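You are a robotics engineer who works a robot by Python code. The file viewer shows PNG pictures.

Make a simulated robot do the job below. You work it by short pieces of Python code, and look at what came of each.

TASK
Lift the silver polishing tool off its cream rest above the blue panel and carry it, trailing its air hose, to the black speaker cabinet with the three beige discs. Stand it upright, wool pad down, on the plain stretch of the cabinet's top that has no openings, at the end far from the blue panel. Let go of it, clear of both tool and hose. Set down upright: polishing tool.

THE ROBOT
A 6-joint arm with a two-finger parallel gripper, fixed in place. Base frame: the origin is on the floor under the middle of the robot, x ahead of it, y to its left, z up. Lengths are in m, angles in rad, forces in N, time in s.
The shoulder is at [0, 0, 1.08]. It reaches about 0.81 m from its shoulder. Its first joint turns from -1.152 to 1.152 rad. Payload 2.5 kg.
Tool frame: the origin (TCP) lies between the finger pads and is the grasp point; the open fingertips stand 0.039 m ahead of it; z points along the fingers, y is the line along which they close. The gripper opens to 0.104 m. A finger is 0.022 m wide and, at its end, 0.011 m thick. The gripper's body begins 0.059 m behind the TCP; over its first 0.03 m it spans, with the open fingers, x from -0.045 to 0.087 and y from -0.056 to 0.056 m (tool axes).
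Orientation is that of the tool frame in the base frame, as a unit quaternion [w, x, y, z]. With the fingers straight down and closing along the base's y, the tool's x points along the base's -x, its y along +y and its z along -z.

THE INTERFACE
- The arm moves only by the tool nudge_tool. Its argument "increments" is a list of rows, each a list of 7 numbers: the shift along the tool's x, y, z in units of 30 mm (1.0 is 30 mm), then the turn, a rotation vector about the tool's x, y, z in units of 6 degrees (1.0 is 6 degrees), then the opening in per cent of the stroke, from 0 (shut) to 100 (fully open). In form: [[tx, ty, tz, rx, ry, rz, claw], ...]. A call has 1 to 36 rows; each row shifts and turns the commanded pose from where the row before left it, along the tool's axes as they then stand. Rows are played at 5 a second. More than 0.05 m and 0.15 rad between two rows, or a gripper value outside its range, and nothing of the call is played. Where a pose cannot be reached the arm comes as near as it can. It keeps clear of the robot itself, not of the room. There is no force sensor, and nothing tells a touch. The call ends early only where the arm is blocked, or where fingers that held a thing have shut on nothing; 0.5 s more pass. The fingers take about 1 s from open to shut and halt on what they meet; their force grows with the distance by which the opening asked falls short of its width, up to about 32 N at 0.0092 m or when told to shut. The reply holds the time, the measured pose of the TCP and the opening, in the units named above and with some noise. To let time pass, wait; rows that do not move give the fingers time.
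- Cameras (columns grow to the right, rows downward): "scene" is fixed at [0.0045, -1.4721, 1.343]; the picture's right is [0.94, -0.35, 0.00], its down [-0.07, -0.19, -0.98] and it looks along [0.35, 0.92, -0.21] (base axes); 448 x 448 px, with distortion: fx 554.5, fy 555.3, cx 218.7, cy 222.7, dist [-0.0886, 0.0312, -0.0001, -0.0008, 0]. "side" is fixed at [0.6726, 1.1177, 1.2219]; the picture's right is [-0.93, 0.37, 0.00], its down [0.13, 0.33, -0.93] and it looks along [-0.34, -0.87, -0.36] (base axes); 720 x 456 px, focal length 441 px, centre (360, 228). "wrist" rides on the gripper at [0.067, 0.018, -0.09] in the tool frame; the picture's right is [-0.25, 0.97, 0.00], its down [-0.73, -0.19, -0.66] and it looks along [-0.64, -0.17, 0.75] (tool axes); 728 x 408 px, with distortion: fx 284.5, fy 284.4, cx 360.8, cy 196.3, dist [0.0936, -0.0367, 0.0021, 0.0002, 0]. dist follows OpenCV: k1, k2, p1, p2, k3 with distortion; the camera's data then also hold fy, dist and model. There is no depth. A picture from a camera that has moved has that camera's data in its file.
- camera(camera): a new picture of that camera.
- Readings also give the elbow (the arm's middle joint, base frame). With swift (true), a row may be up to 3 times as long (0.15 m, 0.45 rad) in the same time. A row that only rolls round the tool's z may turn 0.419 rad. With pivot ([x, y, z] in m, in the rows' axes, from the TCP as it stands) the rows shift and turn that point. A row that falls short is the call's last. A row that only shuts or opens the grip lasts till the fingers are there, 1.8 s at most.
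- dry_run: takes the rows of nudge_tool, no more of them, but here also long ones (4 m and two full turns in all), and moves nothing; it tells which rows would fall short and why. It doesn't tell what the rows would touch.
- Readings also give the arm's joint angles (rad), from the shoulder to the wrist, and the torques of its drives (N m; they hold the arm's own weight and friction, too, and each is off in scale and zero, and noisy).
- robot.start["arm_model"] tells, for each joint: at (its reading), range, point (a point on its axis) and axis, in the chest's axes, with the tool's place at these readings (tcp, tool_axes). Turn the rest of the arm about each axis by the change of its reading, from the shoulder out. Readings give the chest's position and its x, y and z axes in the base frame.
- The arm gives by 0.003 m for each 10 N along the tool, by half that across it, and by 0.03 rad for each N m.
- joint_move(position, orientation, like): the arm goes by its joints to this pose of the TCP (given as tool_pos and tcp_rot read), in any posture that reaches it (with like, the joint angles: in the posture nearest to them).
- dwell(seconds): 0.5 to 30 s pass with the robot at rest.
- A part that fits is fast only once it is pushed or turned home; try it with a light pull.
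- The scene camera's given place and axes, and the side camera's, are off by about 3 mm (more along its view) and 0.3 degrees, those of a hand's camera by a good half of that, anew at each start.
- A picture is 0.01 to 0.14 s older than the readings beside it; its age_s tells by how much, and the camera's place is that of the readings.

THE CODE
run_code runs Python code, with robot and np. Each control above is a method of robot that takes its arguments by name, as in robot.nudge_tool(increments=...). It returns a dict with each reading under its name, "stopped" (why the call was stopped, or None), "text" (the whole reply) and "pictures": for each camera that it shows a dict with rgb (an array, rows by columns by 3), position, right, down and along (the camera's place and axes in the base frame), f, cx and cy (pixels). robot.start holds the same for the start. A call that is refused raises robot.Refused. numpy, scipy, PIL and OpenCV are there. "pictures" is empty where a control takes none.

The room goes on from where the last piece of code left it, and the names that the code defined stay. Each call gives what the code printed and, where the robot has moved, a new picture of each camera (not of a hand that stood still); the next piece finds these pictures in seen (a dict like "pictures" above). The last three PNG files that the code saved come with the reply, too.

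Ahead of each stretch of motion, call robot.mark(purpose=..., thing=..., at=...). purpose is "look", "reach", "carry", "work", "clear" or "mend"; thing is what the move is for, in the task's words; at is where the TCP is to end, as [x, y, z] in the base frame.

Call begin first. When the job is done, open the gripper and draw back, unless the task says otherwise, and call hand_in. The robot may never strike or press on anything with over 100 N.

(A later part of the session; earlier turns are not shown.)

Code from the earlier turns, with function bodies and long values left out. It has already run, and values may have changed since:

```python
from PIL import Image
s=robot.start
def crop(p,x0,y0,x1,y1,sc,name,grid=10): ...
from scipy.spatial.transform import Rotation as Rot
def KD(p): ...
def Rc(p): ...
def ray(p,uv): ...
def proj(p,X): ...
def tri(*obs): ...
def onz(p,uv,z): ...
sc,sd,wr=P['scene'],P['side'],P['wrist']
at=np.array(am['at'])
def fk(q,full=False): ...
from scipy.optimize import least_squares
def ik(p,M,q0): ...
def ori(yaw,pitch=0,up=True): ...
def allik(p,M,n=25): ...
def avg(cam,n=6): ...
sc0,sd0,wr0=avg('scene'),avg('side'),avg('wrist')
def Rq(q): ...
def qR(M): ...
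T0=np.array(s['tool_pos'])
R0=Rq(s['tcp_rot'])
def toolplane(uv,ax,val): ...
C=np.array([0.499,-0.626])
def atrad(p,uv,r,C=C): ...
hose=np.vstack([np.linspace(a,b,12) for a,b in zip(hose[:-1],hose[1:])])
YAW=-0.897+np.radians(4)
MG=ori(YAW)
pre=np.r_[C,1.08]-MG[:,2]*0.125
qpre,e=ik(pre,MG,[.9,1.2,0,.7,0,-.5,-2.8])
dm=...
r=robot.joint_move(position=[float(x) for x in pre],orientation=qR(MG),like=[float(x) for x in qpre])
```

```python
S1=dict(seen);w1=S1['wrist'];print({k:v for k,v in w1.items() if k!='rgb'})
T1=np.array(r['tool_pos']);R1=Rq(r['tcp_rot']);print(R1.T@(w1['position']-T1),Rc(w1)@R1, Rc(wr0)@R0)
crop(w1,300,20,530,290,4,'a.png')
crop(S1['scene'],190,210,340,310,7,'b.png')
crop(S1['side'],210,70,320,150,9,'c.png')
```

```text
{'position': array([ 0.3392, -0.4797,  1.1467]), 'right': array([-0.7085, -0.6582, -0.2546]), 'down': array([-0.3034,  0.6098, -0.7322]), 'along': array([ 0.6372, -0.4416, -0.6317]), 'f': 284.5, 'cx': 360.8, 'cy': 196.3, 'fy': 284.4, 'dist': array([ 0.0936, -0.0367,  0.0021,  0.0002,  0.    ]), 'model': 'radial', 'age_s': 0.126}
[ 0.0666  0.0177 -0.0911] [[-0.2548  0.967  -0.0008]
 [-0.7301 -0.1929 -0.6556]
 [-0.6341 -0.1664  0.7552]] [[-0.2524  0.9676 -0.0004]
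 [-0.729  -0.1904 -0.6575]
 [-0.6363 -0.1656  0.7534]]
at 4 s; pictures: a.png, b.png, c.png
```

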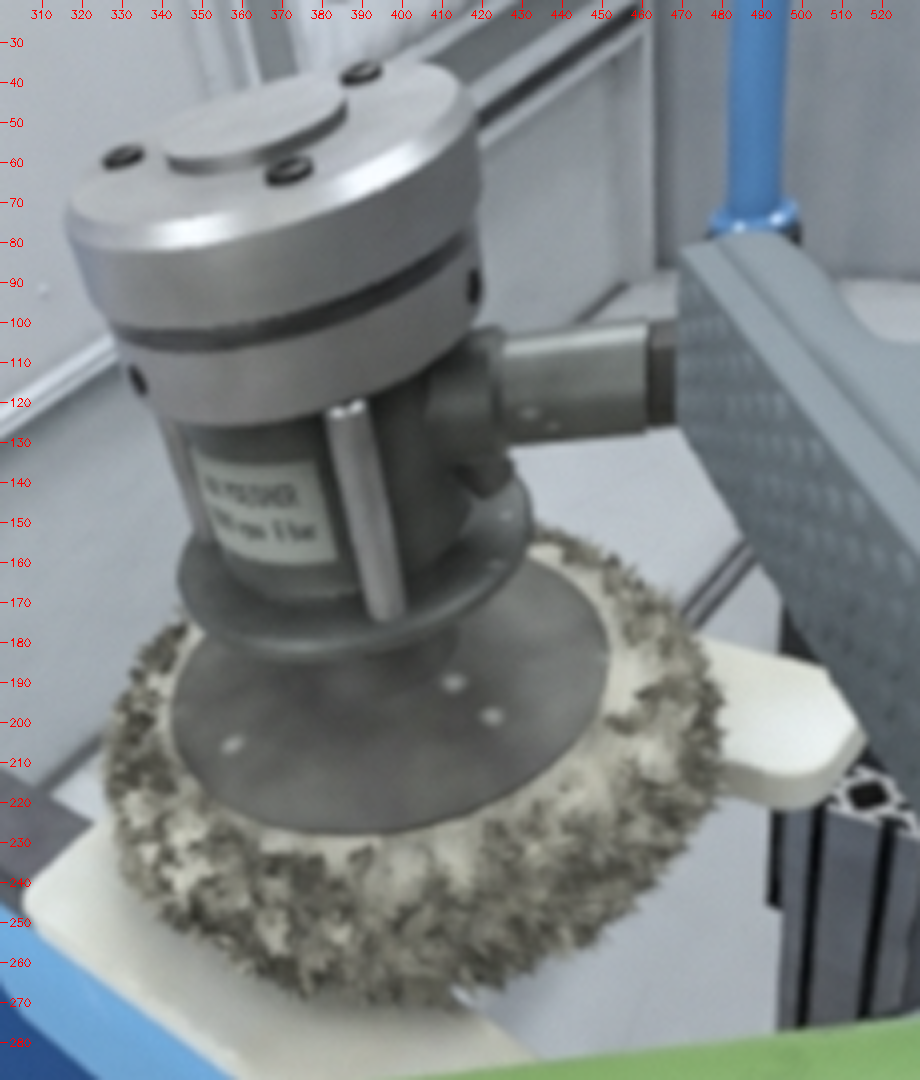

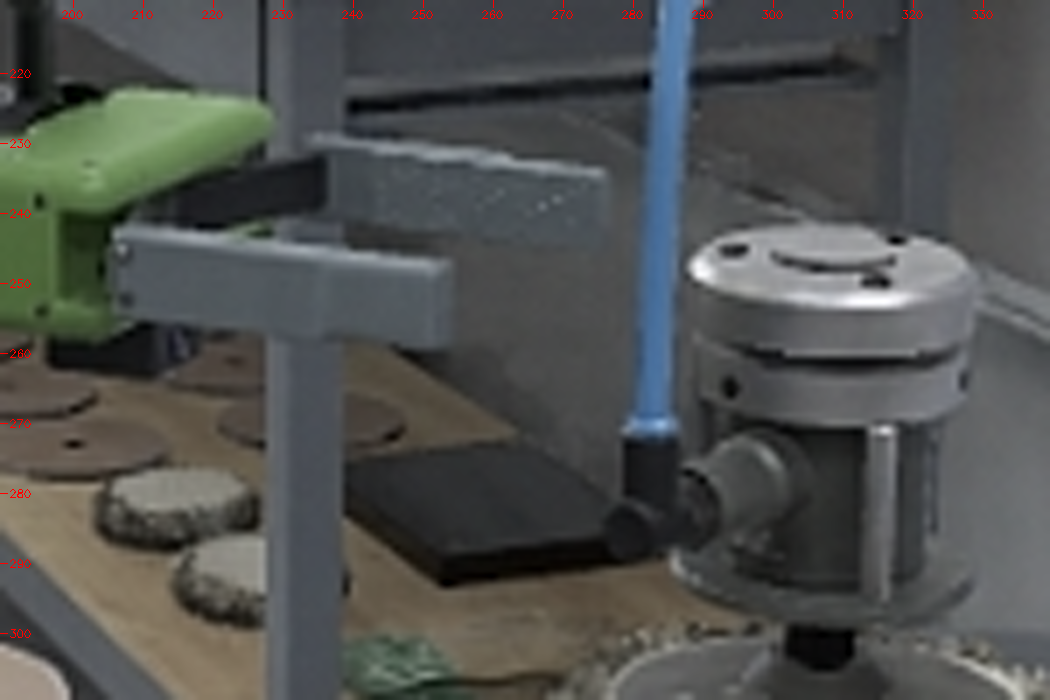

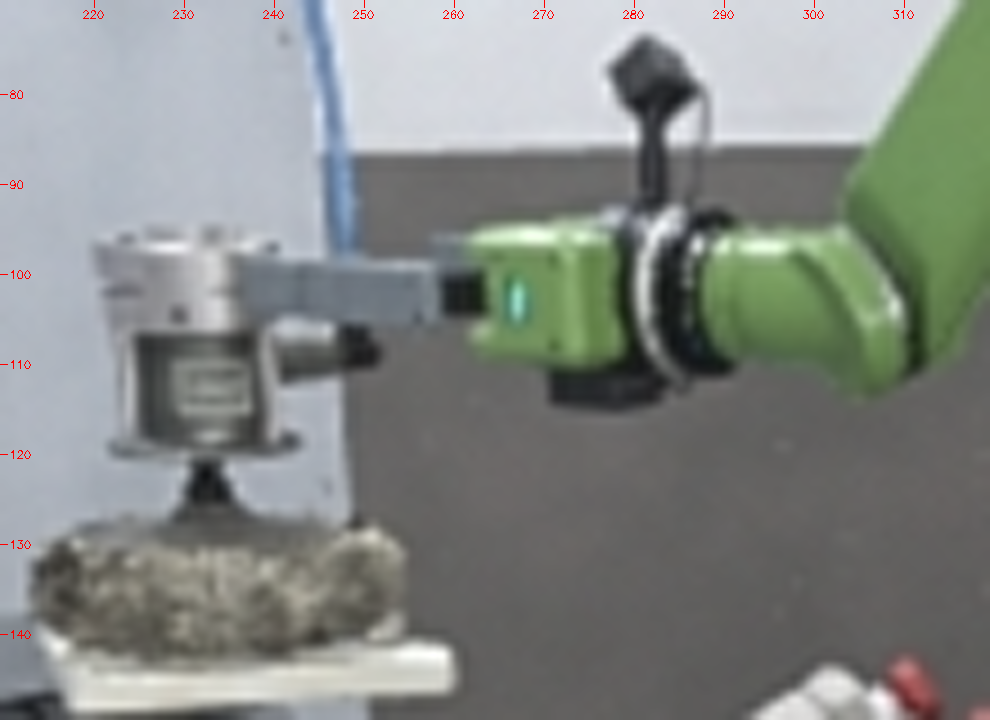

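```python
s1=S1['scene']
Xs=[]
for a,b in[((371.8,61.8),(294.3,245.3)),((389.7,37.3),(314.7,249.6)),((330.2,58.5),(317.6,243.7))]:
    X,e=tri((w1,a),(s1,b));Xs.append(X);print(X,e)
Cs=np.mean(Xs,0);print('centre',Cs,R1.T@(Cs-T1),[np.linalg.norm(x-Cs) for x in Xs])
X,e=tri((w1,(488.3,73.5)),(s1,(282.6,270.3)));print('collar',X,e,R1.T@(X-T1))
# head silhouettes
az=[]
for uv in[(320.5,88),(419.5,62)]:
    o,d=ray(w1,uv);az.append(np.arctan2(d[1],d[0]))
D=np.linalg.norm(Cs[:2]-o[:2]);m=np.mean(az);c=o[:2]+D*np.array([np.cos(m),np.sin(m)])
print('sil',c,R1.T@(np.r_[c,1.08]-T1),'radius',D*np.sin(abs(az[0]-az[1])/2))
az=[]
for uv in[(330.5,113),(420,90)]:
    o,d=ray(w1,uv);az.append(np.arctan2(d[1],d[0]))
m=np.mean(az);c=o[:2]+D*np.array([np.cos(m),np.sin(m)])
print('sil lower',c,'radius',D*np.sin(abs(az[0]-az[1])/2))
for n,uv in[('chamfer',(368,78.5)),('groove top',(372,99)),('groove bot',(373,104.5)),('head bottom',(375,123))]: print(n,atrad(w1,uv,.0365,Cs[:2]))
tips=[T1+R1@np.array([x,y,.039]) for y in(.052,.063,-.052) for x in(.011,-.011)]
print(proj(s1,tips));print(proj(w1,tips));print(proj(S1['side'],tips))
print('rest',tri((w1,(305,244)),(S1['side'],(216.5,144))),tri((w1,(511,194)),(s1,(282,353))))
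```

```text
[ 0.4741 -0.6136  1.0949] [array([-1.7, -3.1]), array([-0.4,  1. ])]
[ 0.4925 -0.6546  1.0952] [array([-1.4, -2.8]), array([-0.4,  1. ])]
[ 0.5197 -0.6186  1.0949] [array([-1.6, -2.8]), array([-0.3,  1. ])]
centre [ 0.4955 -0.6289  1.095 ] [0.0142 0.0048 0.1245] [np.float64(0.026274163073247838), np.float64(0.025799489431944447), np.float64(0.02634697817617963)]
collar [ 0.4253 -0.6631  1.0675] [array([-1.8, -2.7]), array([-0.7,  0.9])] [-0.0133  0.0795  0.1017]
sil [ 0.495  -0.6294] [-0.0008  0.0055  0.1245] radius 0.036128400390616565
sil lower [ 0.4953 -0.6291] radius 0.03481579873053308
chamfer [ 0.4693 -0.6035  1.0875]
groove top [ 0.4696 -0.6031  1.0747]
groove bot [ 0.4698 -0.603   1.0711]
head bottom [ 0.4708 -0.6018  1.0583]
[[254.351  249.7208]
 [254.2138 261.6116]
 [251.9359 251.1391]
 [251.8087 263.1395]
 [275.0364 237.563 ]
 [274.8256 248.5053]]
[[468.3328  79.6829]
 [468.5494 124.5717]
 [495.3107  72.3785]
 [492.697  118.8556]
 [254.5882 134.2847]
 [274.618  169.0076]]
[[258.2097  96.5109]
 [258.6848 102.6761]
 [260.067   96.297 ]
 [260.5305 102.4286]
 [239.5483  98.6598]
 [240.1455 105.162 ]]
rest (array([ 0.5682, -0.5465,  0.932 ]), [array([-2.8, -4.4]), array([1.3, 1.1])]) (array([ 0.4137, -0.698 ,  0.9353]), [array([1.7, 1.5]), array([ 1. , -0.7])])
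at 4 s; pictures: none, as the robot has not moved
```

```python
cmdP=pre.copy();cmdR=MG.copy()
def mkrows(poses,claw,p0=None,M0=None):
    p=cmdP if p0 is None else p0;M=cmdR if M0 is None else M0;rows=[]
    cl=np.broadcast_to(claw,(len(poses),))
    for (a,B),c in zip(poses,cl):
        rows.append([*map(float,M.T@(a-p)/0.03),*map(float,Rot.from_matrix(M.T@B).as_rotvec()/np.radians(6)),float(c)]);p,M=a,B
    return rows
def go(poses,claw):
    global cmdP,cmdR,r
    r=robot.nudge_tool(increments=mkrows(poses,claw));cmdP,cmdR=poses[-1][0].copy(),poses[-1][1].copy()
    print(r['stopped'],'cmd',cmdP);print(r['text']);return r
G=T1+R1@np.array([0,0.0058,0.122]);G[2]=1.075
dl=MG.T@(G-cmdP);print(G,dl)
fz=np.cumsum([.008,.014,.018,.019,.019,.017,.013,.009,.005]);fz/=fz[-1]
fl=[.25,.6,.9,1,1,1,1,1,1]
poses=[(cmdP+MG@(dl*np.array([a,a,b])),MG) for a,b in zip(fl,fz)]
d=robot.dry_run(increments=mkrows(poses,85));print(d['text'])
```

```text
[ 0.4931 -0.6278  1.075 ] [-0.005   0.0056  0.1223]
every row is in reach
at 4 s; pictures: scene, wrist, side
```

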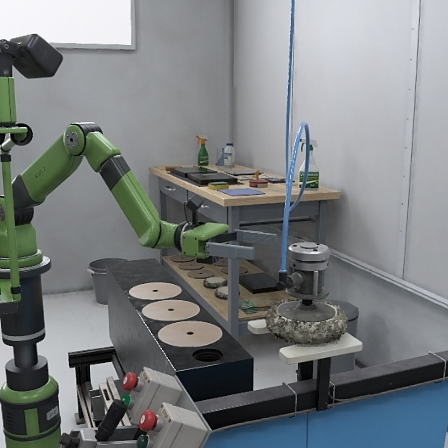

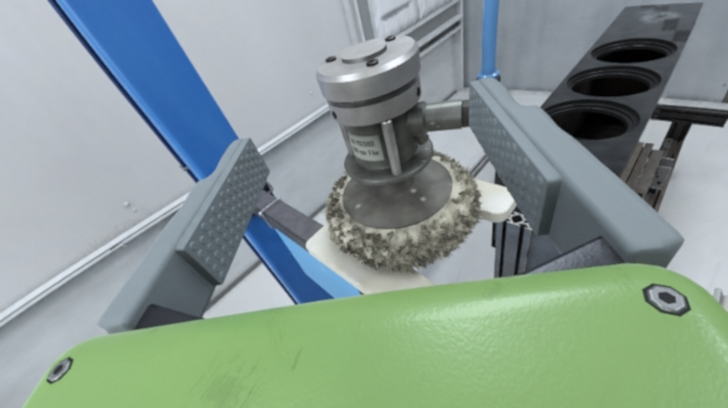

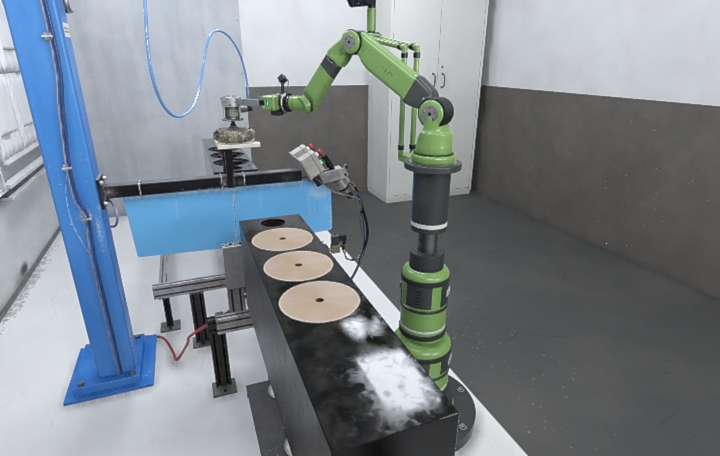

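```python
robot.mark(purpose='reach',thing='polishing tool',at=[float(x) for x in G])
go(poses,85)
p=robot.camera(camera='scene')['pictures']['scene'];crop(p,230,210,380,370,6,'a.png')
```

```text
None cmd [ 0.4931 -0.6278  1.075 ]
time_s: 6.6
tool_pos: [0.492, -0.6275, 1.0751]
tcp_rot: [0.283, 0.648, -0.282, 0.649]
opening: 0.0882
joint angles: [0.934, 1.318, 0.0, 0.586, -0.225, -0.408, -2.728]
joint torques: [0.32, -14.38, 0.16, -5.87, 0.22, -1.03, -0.01]
elbow: [0.1932, -0.2624, 1.1321]
joints allow a turn about the tool's z of: [5.76, -0.175]
chest position: [0.0001, -0.0009, 1.0788]
chest axes: [[1.0, 0.0, 0.0], [0.0, 1.0, 0.0], [0.0, 0.0, 1.0]]
at 7 s; pictures: scene, wrist, side, a.png
```

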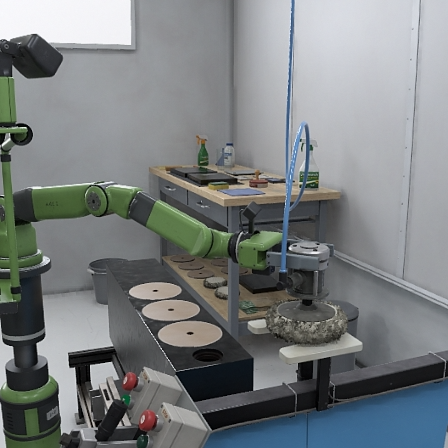

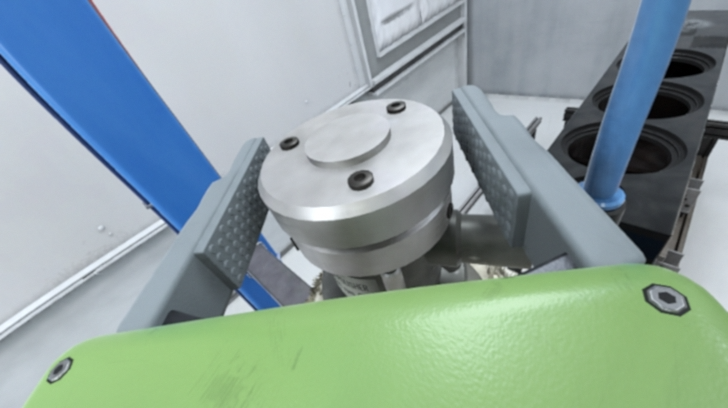

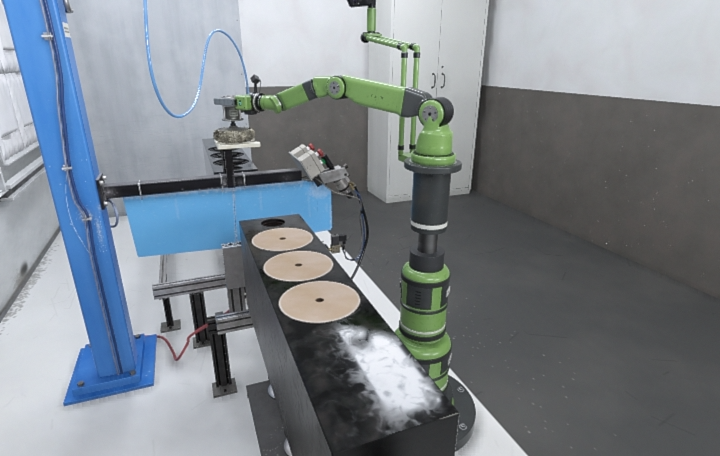

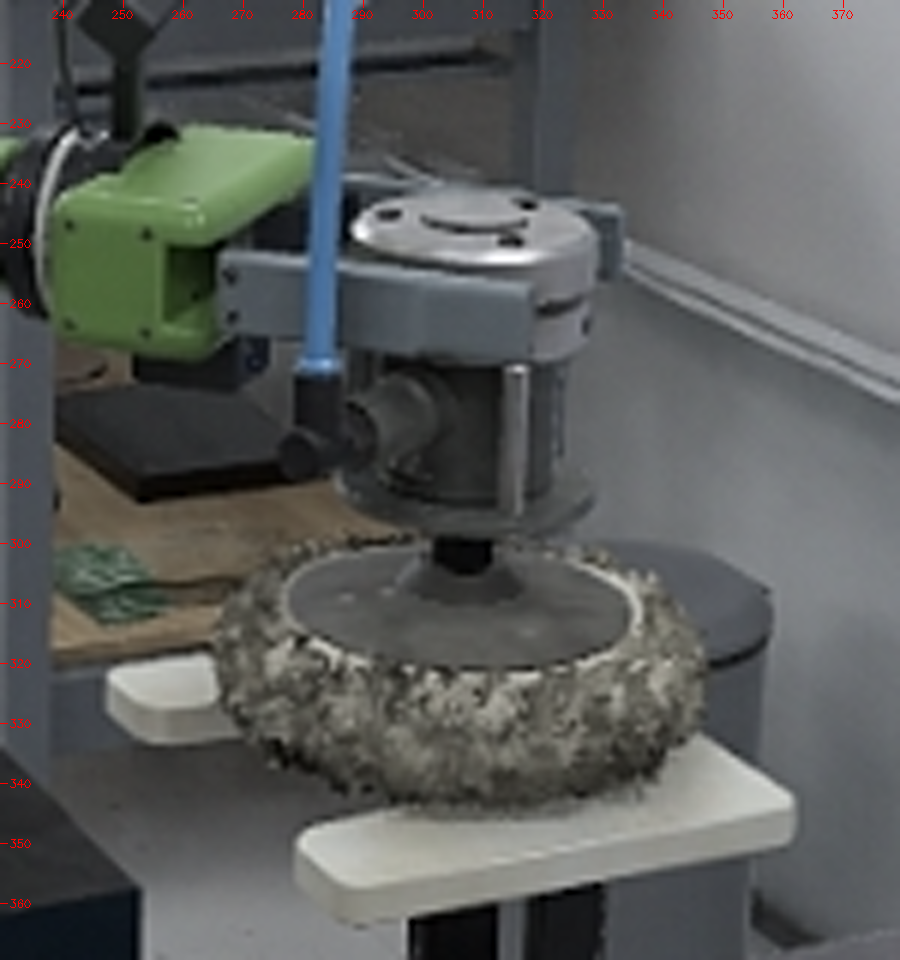

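```python
S2=dict(seen);w2=S2['wrist'];T2=np.array(r['tool_pos']);R2=Rq(r['tcp_rot']);tq_empty=r['joint torques']
Xs=[tri((w1,a),(w2,b))[0] for a,b in[((371.8,61.3),(360.5,178.5)),((389.7,36.8),(396,105)),((330.2,58),(289.5,142))]]
c=R2.T@(np.mean(Xs,0)-T2);print(Xs,c)
assert abs(c[1])<0.003
robot.mark(purpose='reach',thing='polishing tool',at=[float(x) for x in G])
go([(cmdP,cmdR)],0)
p=robot.camera(camera='scene')['pictures']['scene'];crop(p,230,210,380,370,6,'a.png')
```

```text
[array([ 0.4699, -0.6103,  1.0947]), array([ 0.486 , -0.6479,  1.0957]), array([ 0.5133, -0.6151,  1.0944])] [ 0.0198 -0.0004 -0.0038]
None cmd [ 0.4931 -0.6278  1.075 ]
time_s: 7.8
tool_pos: [0.4916, -0.6279, 1.0755]
tcp_rot: [0.285, 0.646, -0.285, 0.648]
opening: 0.0728
joint angles: [0.934, 1.316, 0.0, 0.588, -0.204, -0.407, -2.749]
joint torques: [-0.26, -14.26, 0.16, -6.15, -0.02, -0.91, 0.07]
elbow: [0.1933, -0.2605, 1.1365]
joints allow a turn about the tool's z of: [5.76, -0.175]
chest position: [0.0001, -0.0009, 1.0788]
chest axes: [[1.0, 0.0, 0.0], [0.0, 1.0, 0.0], [0.0, 0.0, 1.0]]
at 8 s; pictures: scene, wrist, side, a.png
```

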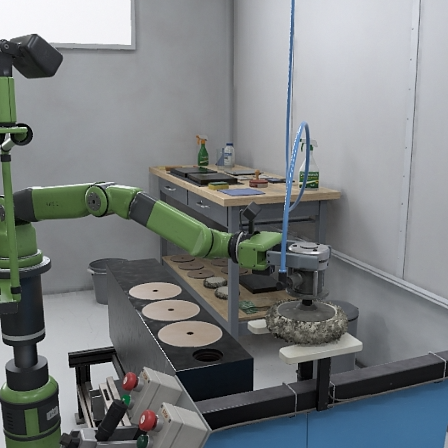

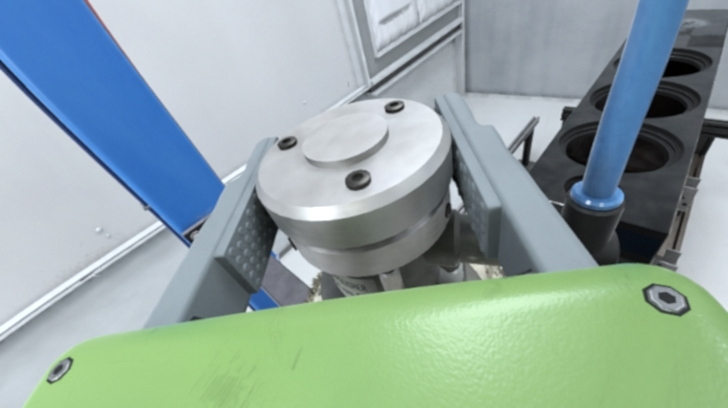

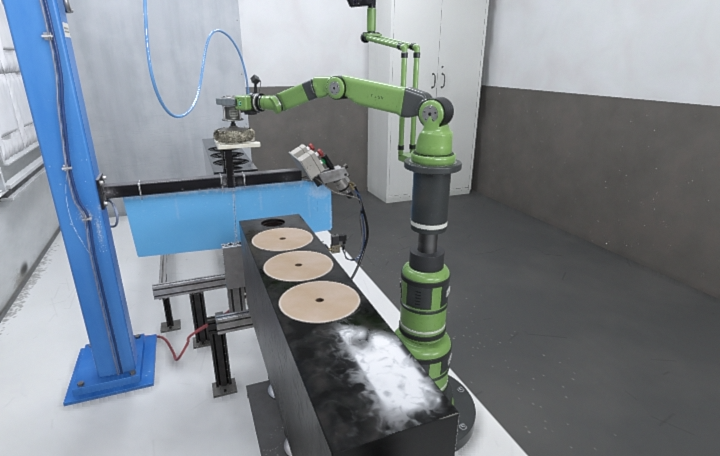

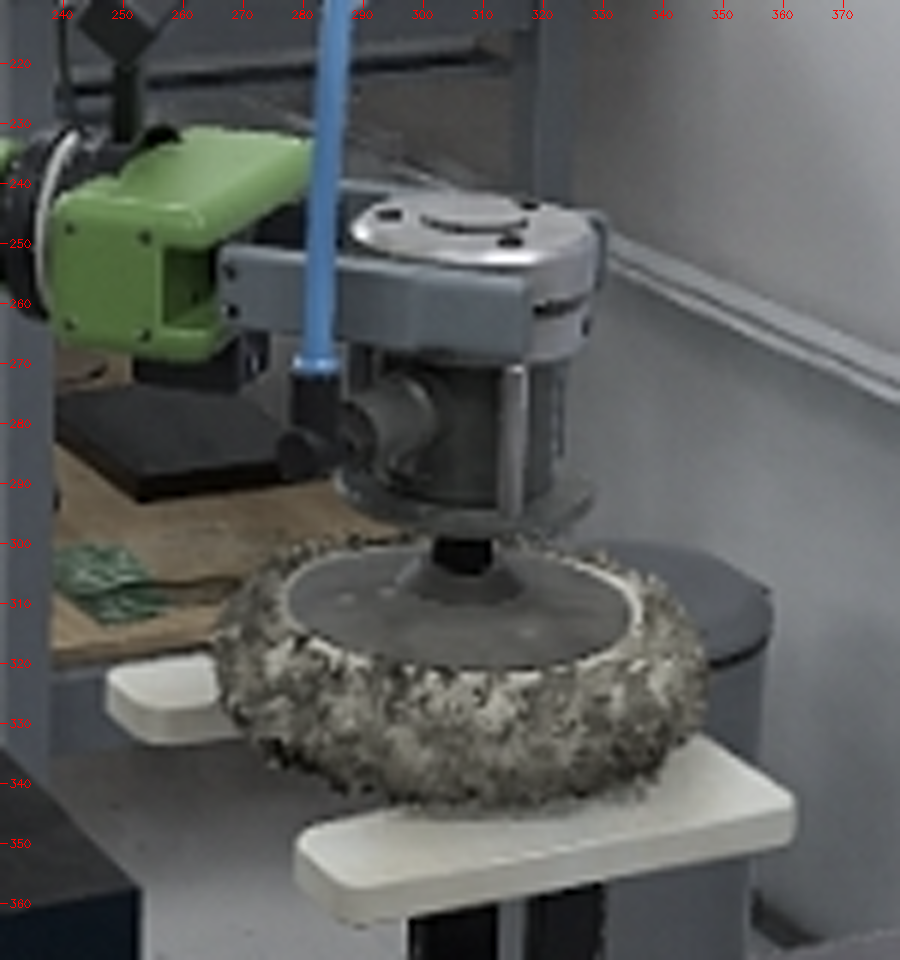

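```python
S3=dict(seen);T3=np.array(r['tool_pos']);R3=Rq(r['tcp_rot'])
up=np.cumsum([.004,.008,.012,.013,.009,.004]);bk=np.array([0,0,.001,.005,.011,.016])
poses=[(G+np.array([0,0,u])-MG[:,2]*b,MG) for u,b in zip(up,bk)]
d=robot.dry_run(increments=mkrows(poses,0));print(d['text']);assert 'every row' in d['text']
robot.mark(purpose='carry',thing='polishing tool',at=[float(x) for x in poses[-1][0]])
go(poses,0)
p=robot.camera(camera='scene')['pictures']['scene'];crop(p,220,190,380,370,5,'a.png')
```

```text
every row is in reach
None cmd [ 0.4823 -0.6161  1.125 ]
time_s: 9.6
tool_pos: [0.4824, -0.6163, 1.1237]
tcp_rot: [0.285, 0.647, -0.285, 0.647]
opening: 0.0728
joint angles: [0.935, 1.141, 0.0, 0.785, -0.188, -0.429, -2.752]
joint torques: [-0.11, -21.47, 0.29, -11.29, 0.24, -2.74, -0.03]
elbow: [0.1855, -0.2522, 1.1943]
joints allow a turn about the tool's z of: [5.76, -0.175]
chest position: [0.0002, -0.0011, 1.0788]
chest axes: [[1.0, 0.0, -0.0001], [0.0, 1.0, 0.0002], [0.0001, -0.0002, 1.0]]
at 10 s; pictures: scene, wrist, side, a.png
```

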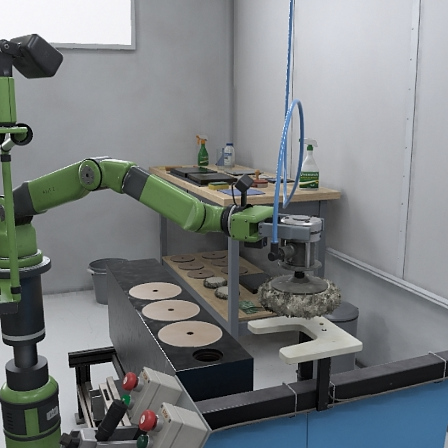

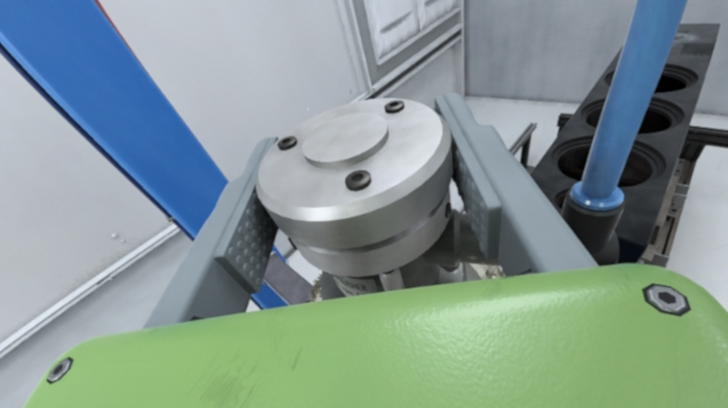

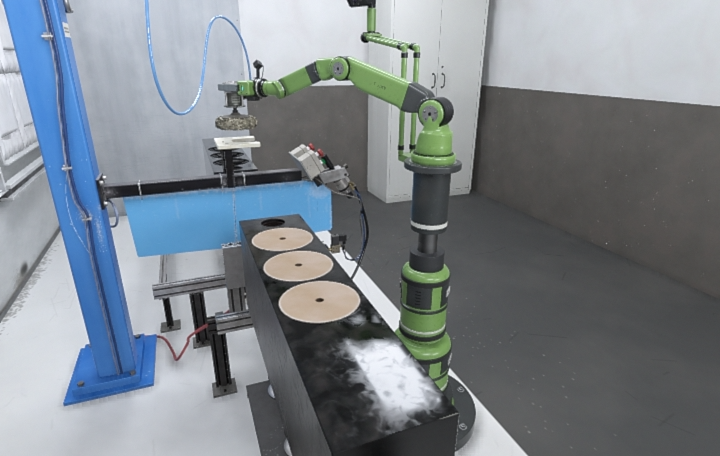

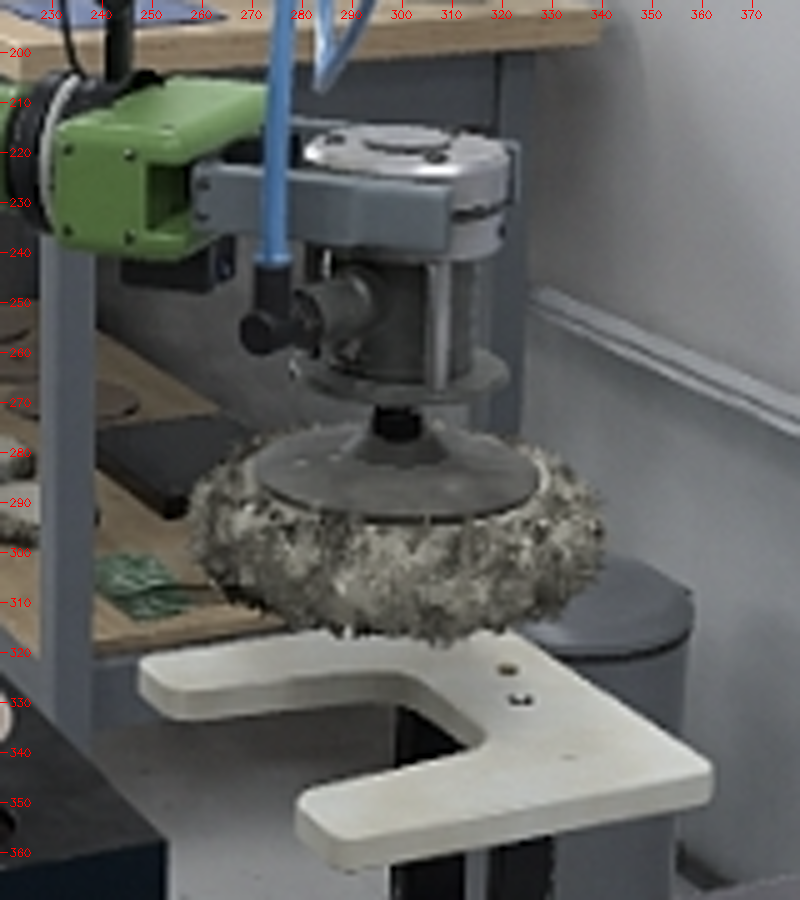

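```python
S4=dict(seen);T4=np.array(r['tool_pos']);R4=Rq(r['tcp_rot'])
from scipy.interpolate import PchipInterpolator
W=np.array([cmdP,[0.475,-0.45,1.115],[0.485,-0.22,1.045],[0.495,0.05,0.985],[0.475,0.32,0.955],[0.443,0.535,0.92]])
sp=PchipInterpolator(W[:,1],W)
def pose_y(y):
    p=sp(y);off=np.interp(y,[W[0,1],0.0],[YAW-np.arctan2(W[0,1],W[0,0]),0.0])
    return p,ori(np.arctan2(p[1],p[0])+off)
def prof(n,ramp=4):
    v=np.array([min(1,(i+.7)/ramp,(n-i-.3)/ramp) for i in range(n)]);return np.cumsum(v)/v.sum()
A=[pose_y(W[0,1]+(0.10-W[0,1])*t) for t in prof(22)]
B=[pose_y(0.10+(0.535-0.10)*t) for t in prof(14)]
q=np.array(r['joint angles'])
for p,M in (A+B)[::3]:
    q,e=ik(p,M,q);print(p,q,round(e,4))
print(np.abs(np.array(mkrows(A+B,0))).max(0))
print(robot.dry_run(increments=mkrows(A+B,0))['text'])
```

```text
[ 0.4817 -0.6092  1.125 ] [ 0.9307  1.1153  0.      0.8389 -0.1642 -0.46   -2.765 ] 0.0
[ 0.4768 -0.5304  1.1218] [ 0.8669  0.896   0.      1.3307  0.042  -0.7693 -2.8169] 0.0
[ 0.4755 -0.4137  1.1091] [ 0.7425  0.7234  0.      1.778   0.1957 -1.0923 -2.7871] 0.0
[ 0.481  -0.2969  1.0704] [ 0.5755  0.7078  0.      2.0698  0.3447 -1.4301 -2.7087] 0.0
[ 0.4867 -0.1802  1.0348] [ 0.3703  0.7658  0.      2.2457  0.4925 -1.7323 -2.6048] 0.0
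[ 0.4923 -0.0634  1.0064] [ 0.1342  0.8513  0.      2.3115  0.6169 -1.9412 -2.5108] 0.0
[0.495  0.0504 0.9849] [-0.1014  0.9271  0.      2.2836  0.6674 -2.0106 -2.4742] 0.0
[0.494  0.1    0.9784] [-0.1997  0.9506  0.      2.2514  0.6606 -1.9979 -2.4809] 0.0
[0.4909 0.1533 0.9726] [-0.3027  0.9721  0.      2.2051  0.6416 -1.9618 -2.4999] 0.0
[0.4795 0.2757 0.9604] [-0.5217  1.0266  0.      2.0378  0.564  -1.8037 -2.5775] 0.0
[0.4651 0.4012 0.9432] [-0.7116  1.1269  0.      1.7546  0.46   -1.5614 -2.6815] 0.0
[0.4475 0.5099 0.9246] [-0.8504  1.2664  0.      1.4044  0.3619 -1.296  -2.7795] 0.0
[0.4851 1.3456 0.9351 0.7215 0.     0.     0.    ]
every row is in reach
at 10 s; pictures: scene, wrist, side
```

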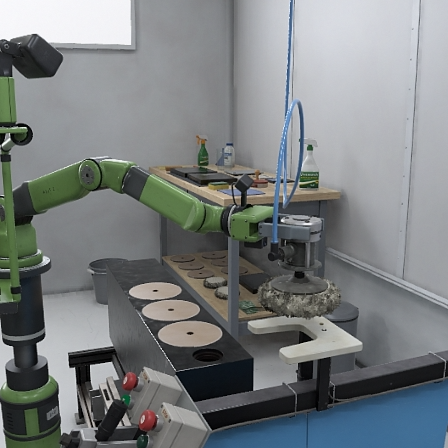

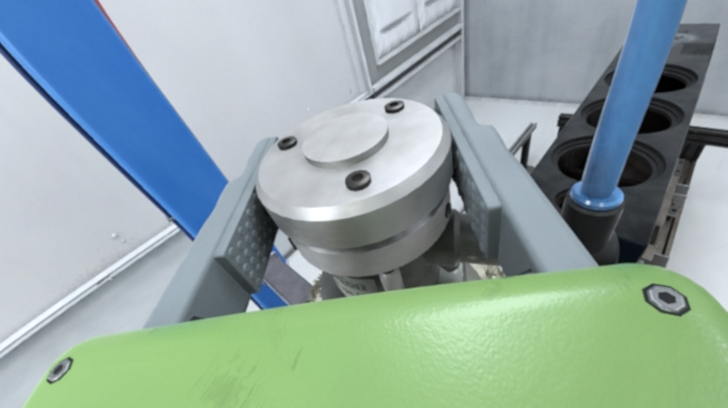

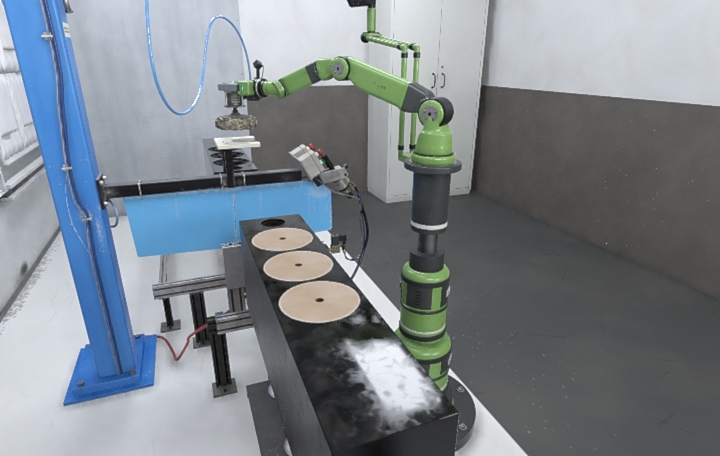

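```python
robot.mark(purpose='carry',thing='polishing tool',at=[float(x) for x in A[-1][0]])
go(A,0)
```

```text
None cmd [0.494  0.1    0.9784]
time_s: 14.3
tool_pos: [0.4937, 0.1012, 0.9787]
tcp_rot: [-0.071, 0.703, 0.07, 0.704]
opening: 0.0728
joint angles: [-0.201, 0.953, 0.0, 2.25, 0.661, -2.002, -2.478]
joint torques: [0.33, -14.83, 0.17, -4.3, -0.17, -2.36, -0.11]
elbow: [0.2794, 0.0562, 1.2485]
joints allow a turn about the tool's z of: [5.411, -0.524]
chest position: [0.0002, -0.0009, 1.0788]
chest axes: [[1.0, 0.0, -0.0001], [0.0, 1.0, 0.0], [0.0001, 0.0, 1.0]]
at 14 s; pictures: scene, wrist, side
```

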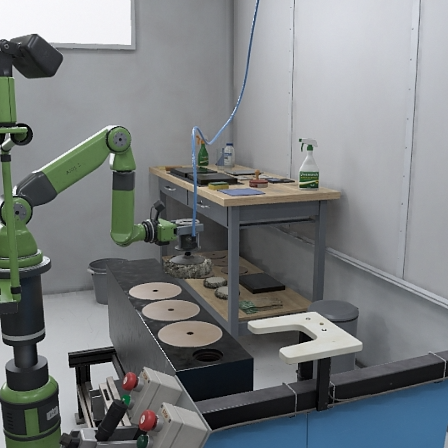

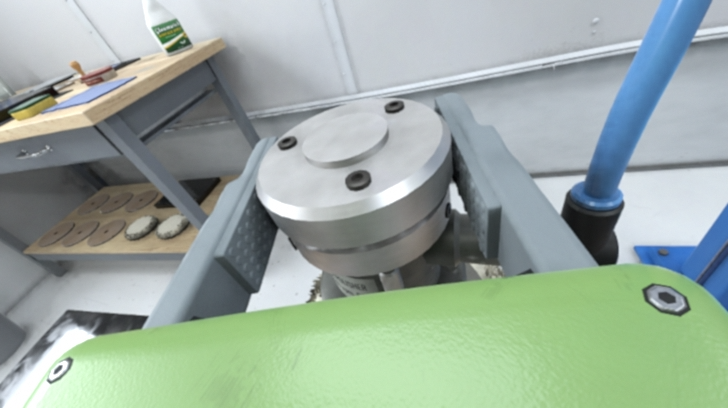

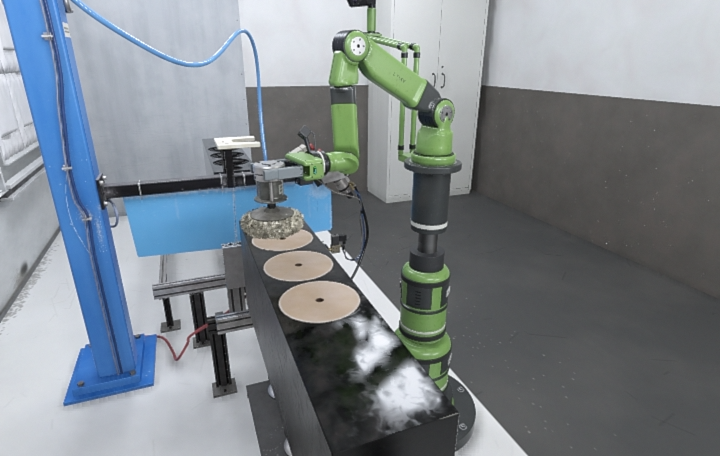

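```python
S5=dict(seen);T5=np.array(r['tool_pos']);R5=Rq(r['tcp_rot'])
robot.mark(purpose='carry',thing='polishing tool',at=[float(x) for x in B[-1][0]])
go(B,0)
p=robot.camera(camera='scene')['pictures']['scene'];crop(p,80,180,200,310,8,'a.png')
p=robot.camera(camera='side')['pictures']['side'];crop(p,260,180,480,456,4,'b.png')
```

```text
None cmd [0.443 0.535 0.92 ]
time_s: 17.9
tool_pos: [0.4427, 0.5353, 0.9184]
tcp_rot: [-0.301, 0.64, 0.304, 0.638]
opening: 0.0728
joint angles: [-0.878, 1.309, 0.0, 1.304, 0.326, -1.22, -2.803]
joint torques: [0.47, -20.37, 0.25, -8.02, -0.14, -2.88, -0.05]
elbow: [0.2077, 0.2497, 1.1383]
joints allow a turn about the tool's z of: [5.76, -0.175]
chest position: [0.0002, -0.0008, 1.0788]
chest axes: [[1.0, 0.0, -0.0001], [0.0, 1.0, -0.0001], [0.0001, 0.0001, 1.0]]
at 19 s; pictures: scene, wrist, side, a.png, b.png
```

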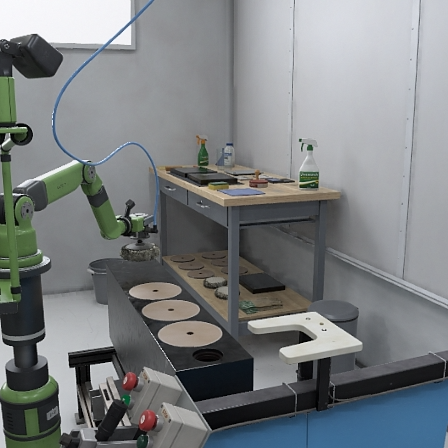

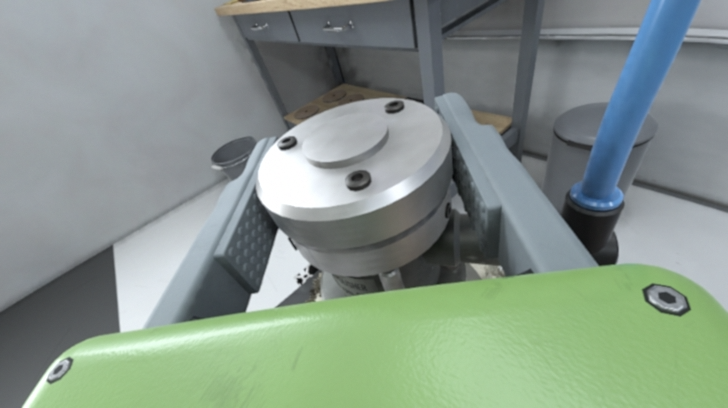

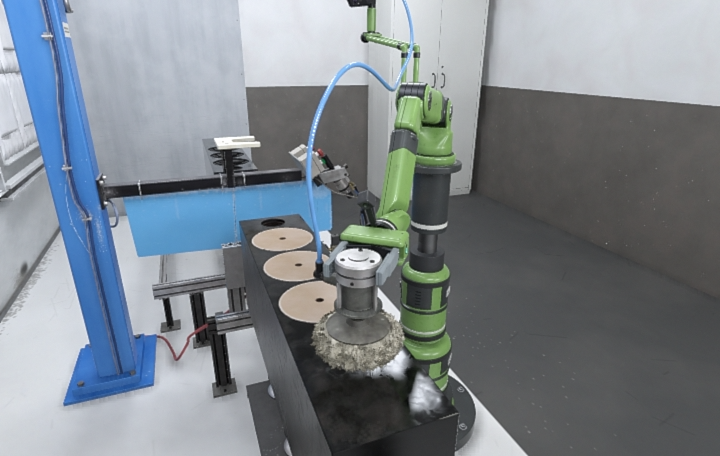

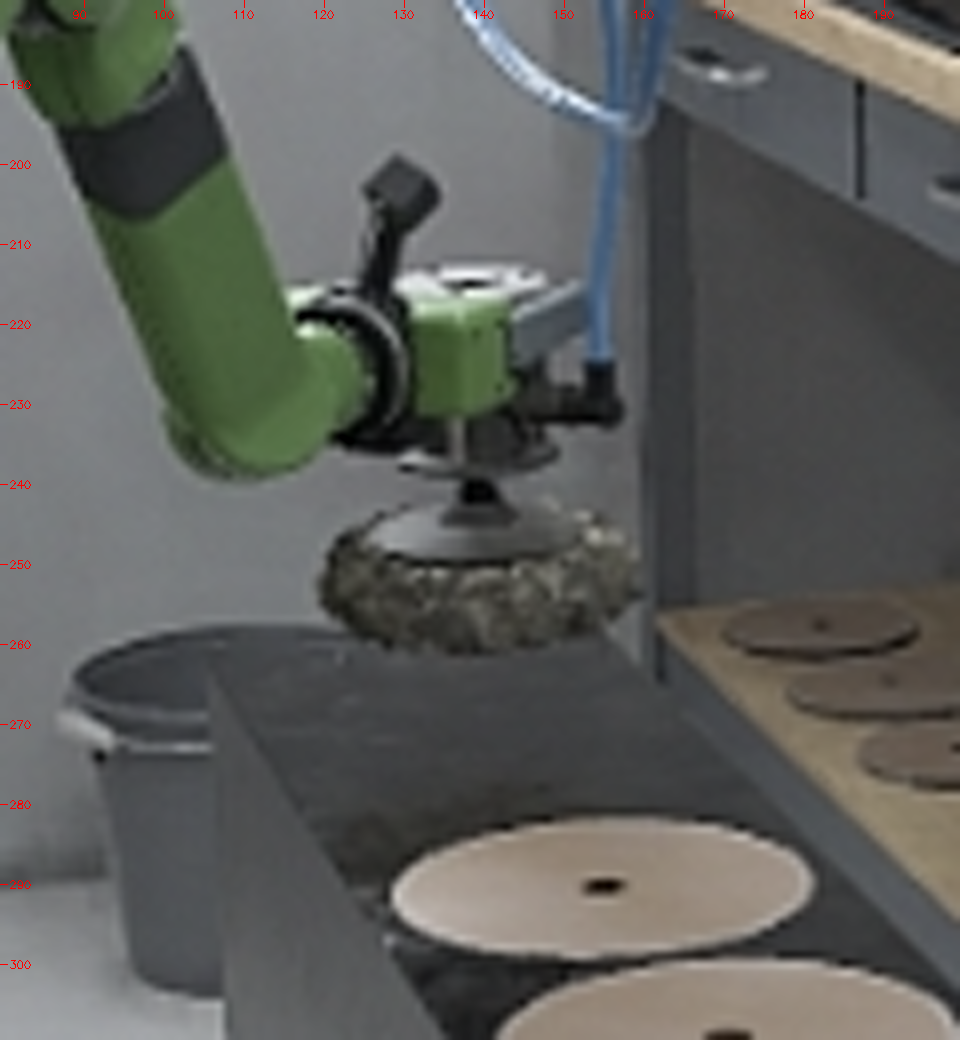

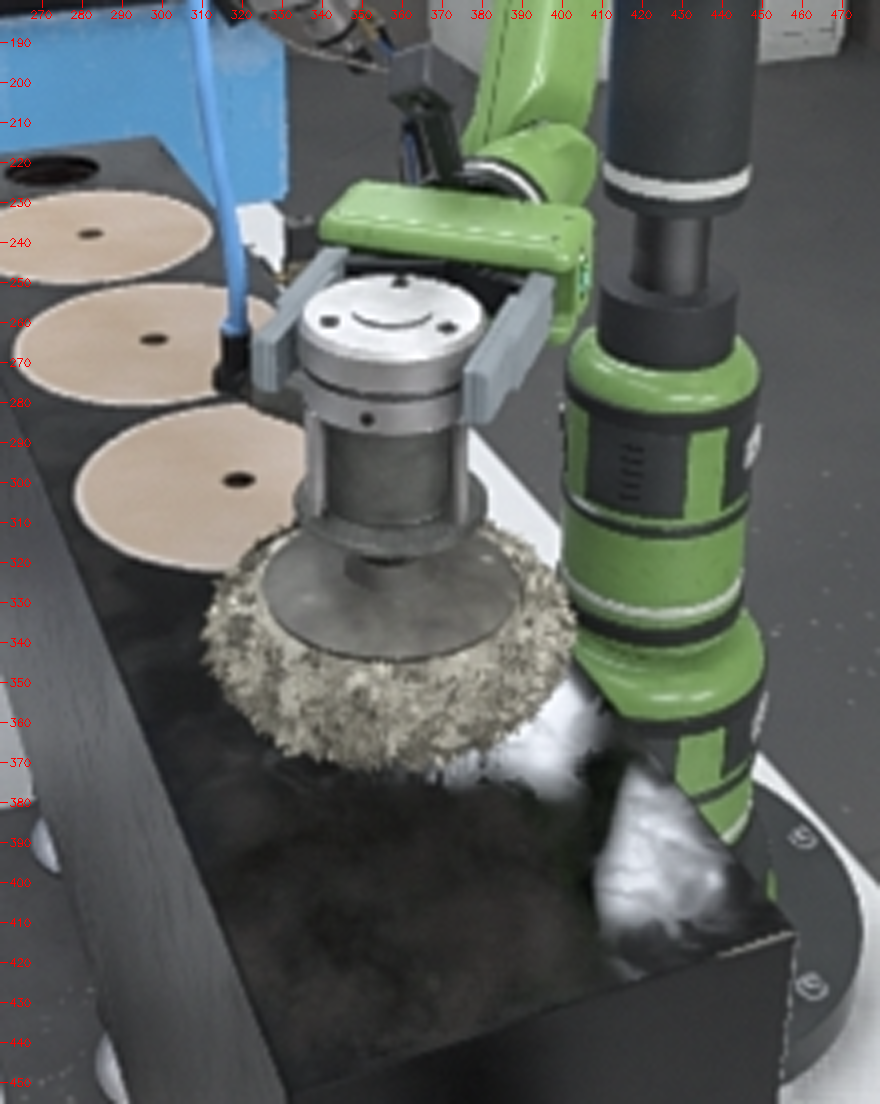

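```python
S6=dict(seen);T6=np.array(r['tool_pos']);R6=Rq(r['tcp_rot'])
def adj(p,x,local=False):
    q=dict(p);M=Rot.from_rotvec(x[:3]).as_matrix()@Rc(p)
    q['right'],q['down'],q['along']=M;q['position']=np.array(p['position'])+Rc(p).T@x[3:6];return q
I=(np.zeros(3),np.eye(3));H1=(T1,R1);H3=(T3,R3);H4=(T4,R4);H6=(T6,R6)
w3,w4,w6=S3['wrist'],S4['wrist'],S6['wrist']
pts={'sA':[.02,0,-.024],'sB':[.02,.02,.018],'sC':[.02,-.022,.012],'col':[-.01,.074,-.02],
 'd1':[.44,-.095,.725],'d2':[.44,.1,.725],'d3':[.44,.29,.725],'c1':[.34,-.3,.723],'c2':[.54,-.3,.723],'c3':[.34,.69,.723],'c4':[.54,.69,.723],
 'tR':[.011,.052,.039],'tL':[.011,-.052,.039],'r1':[.567,-.55,.93]}
obs=[('sA',H3,0,sc,(294.3,245.3)),('sB',H3,0,sc,(314.5,249.6)),('sC',H3,0,sc,(317.6,243.7)),('col',H3,0,sc,(282.3,270.3)),('col',H3,1,sd,(248.5,102.3)),
('sA',H3,2,w3,(358,178.5)),('sB',H3,2,w3,(394,105)),('sC',H3,2,w3,(287.5,142)),('col',H3,2,w3,(598,193)),
('sA',H6,2,w6,(358,178.5)),('sB',H6,2,w6,(394,105)),('sC',H6,2,w6,(287.5,142)),
('sA',H3,2,w1,(371.8,61.3)),('sB',H3,2,w1,(389.7,36.8)),('sC',H3,2,w1,(330.2,58)),('col',H3,2,w1,(488.3,73.5)),
('sA',H6,1,sd,(359.6,249.9)),('sB',H6,1,sd,(341.9,259.7)),('sC',H6,1,sd,(371.4,261.4)),('col',H6,1,sd,(318.3,261.6)),('col',H6,0,sc,(154.3,224.2)),
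('tR',H1,0,sc,(254.3,246.5)),('tL',H1,0,sc,(275.8,234.3)),('tR',H1,2,w1,(470,82)),('tL',H1,2,w1,(251,138)),('tR',H6,1,sd,(328.5,266)),('tL',H6,1,sd,(375.5,272.5)),
('d1',I,0,sc,(189.6,332.7)),('d1',I,1,sd,(282,237.8)),('d1',I,2,wr,(362.8,53.3)),('d2',I,0,sc,(170.4,309.2)),('d2',I,1,sd,(297.9,264.3)),('d2',I,2,wr,(466.5,22.2)),
('d3',I,0,sc,(154.8,290.2)),('d3',I,1,sd,(319.1,299.4)),('c1',I,0,sc,(175.6,371.3)),('c1',I,1,sd,(299,213.6)),('c2',I,0,sc,(252.6,357.6)),('c2',I,1,sd,(238.7,220.8)),('c2',I,2,wr,(288,123)),
('c3',I,0,sc,(105.5,263)),('c3',I,1,sd,(458.3,412.5)),('c4',I,0,sc,(154.5,258)),
('r1',I,2,wr,(152,214.5)),('r1',I,1,sd,(216.5,144)),('r1',I,2,w1,(305,244))]
names=list(pts)
def res(x,show=False):
    X=dict(zip(names,x[18:].reshape(-1,3)));out=[]
    for n,(t,M),ci,p,uv in obs:
        e=proj(adj(p,x[6*ci:6*ci+6]),t+M@X[n])[0]-uv
        dist=np.linalg.norm(t+M@X[n]-p['position']);sg=np.hypot(0.5,p['f']*0.001/dist)
        out+=list(e/sg)
    out+=list(x[:12]/np.tile([.005]*3+[.003,.003,.005],2))+list(x[12:18]/np.array([.003]*3+[.002]*3))
    out+=list((X['tR']-pts['tR'])/.001)+list((X['tL']-pts['tL'])/.001)
    out+=[(X[c][2]-X['c1'][2])/.001 for c in('c2','c3','c4')]+[(X[c][2]-X['d1'][2])/.001 for c in('d2','d3')]
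    return np.array(out)
# fingertips at H6 are at the closed opening
obs=[(n,((H[0]+H[1]@np.array([0,(-1 if n=='tR' else 1)*0.0156,0]),H[1]) if (n in('tR','tL') and H is H6) else H),ci,p,uv) for n,H,ci,p,uv in obs]
sol=least_squares(res,np.r_[np.zeros(18),np.ravel([pts[n] for n in names])],loss='soft_l1',x_scale=0.003)
print(np.sqrt(np.mean(sol.fun**2)),sol.x[:18].reshape(3,6))
X=dict(zip(names,sol.x[18:].reshape(-1,3)))
for n in names: print(n,X[n])
scA,sdA=adj(sc,sol.x[:6]),adj(sd,sol.x[6:12])
cT=np.mean([X[k] for k in('sA','sB','sC')],0);print('axis in hand',cT,'now',T6+R6@cT)
print('pad bottom at rest',atrad(scA,(306,345),.055,(T3+R3@cT)[:2]),'now',atrad(scA,(139,261.3),.055,(T6+R6@cT)[:2]))
crop(robot.camera(camera='scene')['pictures']['scene'],240,300,370,370,8,'a.png')
crop(robot.camera(camera='side')['pictures']['side'],205,125,270,160,14,'b.png',5)
Image.fromarray(robot.camera(camera='side')['pictures']['side']['rgb']).save('c.png')
```

```text
0.5658480514512811 [[ 0.0047 -0.0026 -0.0025 -0.0027  0.001  -0.0017]
 [ 0.0007 -0.005   0.0022 -0.0002  0.0007  0.002 ]
 [ 0.0041 -0.0022  0.      0.0007 -0.0004  0.0008]]
sA [ 0.0162  0.0046 -0.0205]
sB [0.0164 0.0192 0.0221]
sC [ 0.016  -0.0254  0.0138]
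col [-0.0119  0.0755 -0.0172]
d1 [ 0.4368 -0.1014  0.7197]
d2 [0.4368 0.092  0.7196]
d3 [0.4374 0.2843 0.7196]
c1 [ 0.3351 -0.3033  0.718 ]
c2 [ 0.5367 -0.3042  0.7181]
c3 [0.3366 0.6827 0.7178]
c4 [0.5381 0.6815 0.718 ]
tR [0.0104 0.0521 0.0383]
tL [ 0.0106 -0.0528  0.0387]
r1 [ 0.5604 -0.5453  0.9299]
axis in hand [ 0.0162 -0.0005  0.0051] now [0.4455 0.5397 0.9346]
pad bottom at rest [ 0.4687 -0.6794  0.9248] now [0.43   0.4868 0.7678]
at 22 s; pictures: a.png, b.png, c.png
```

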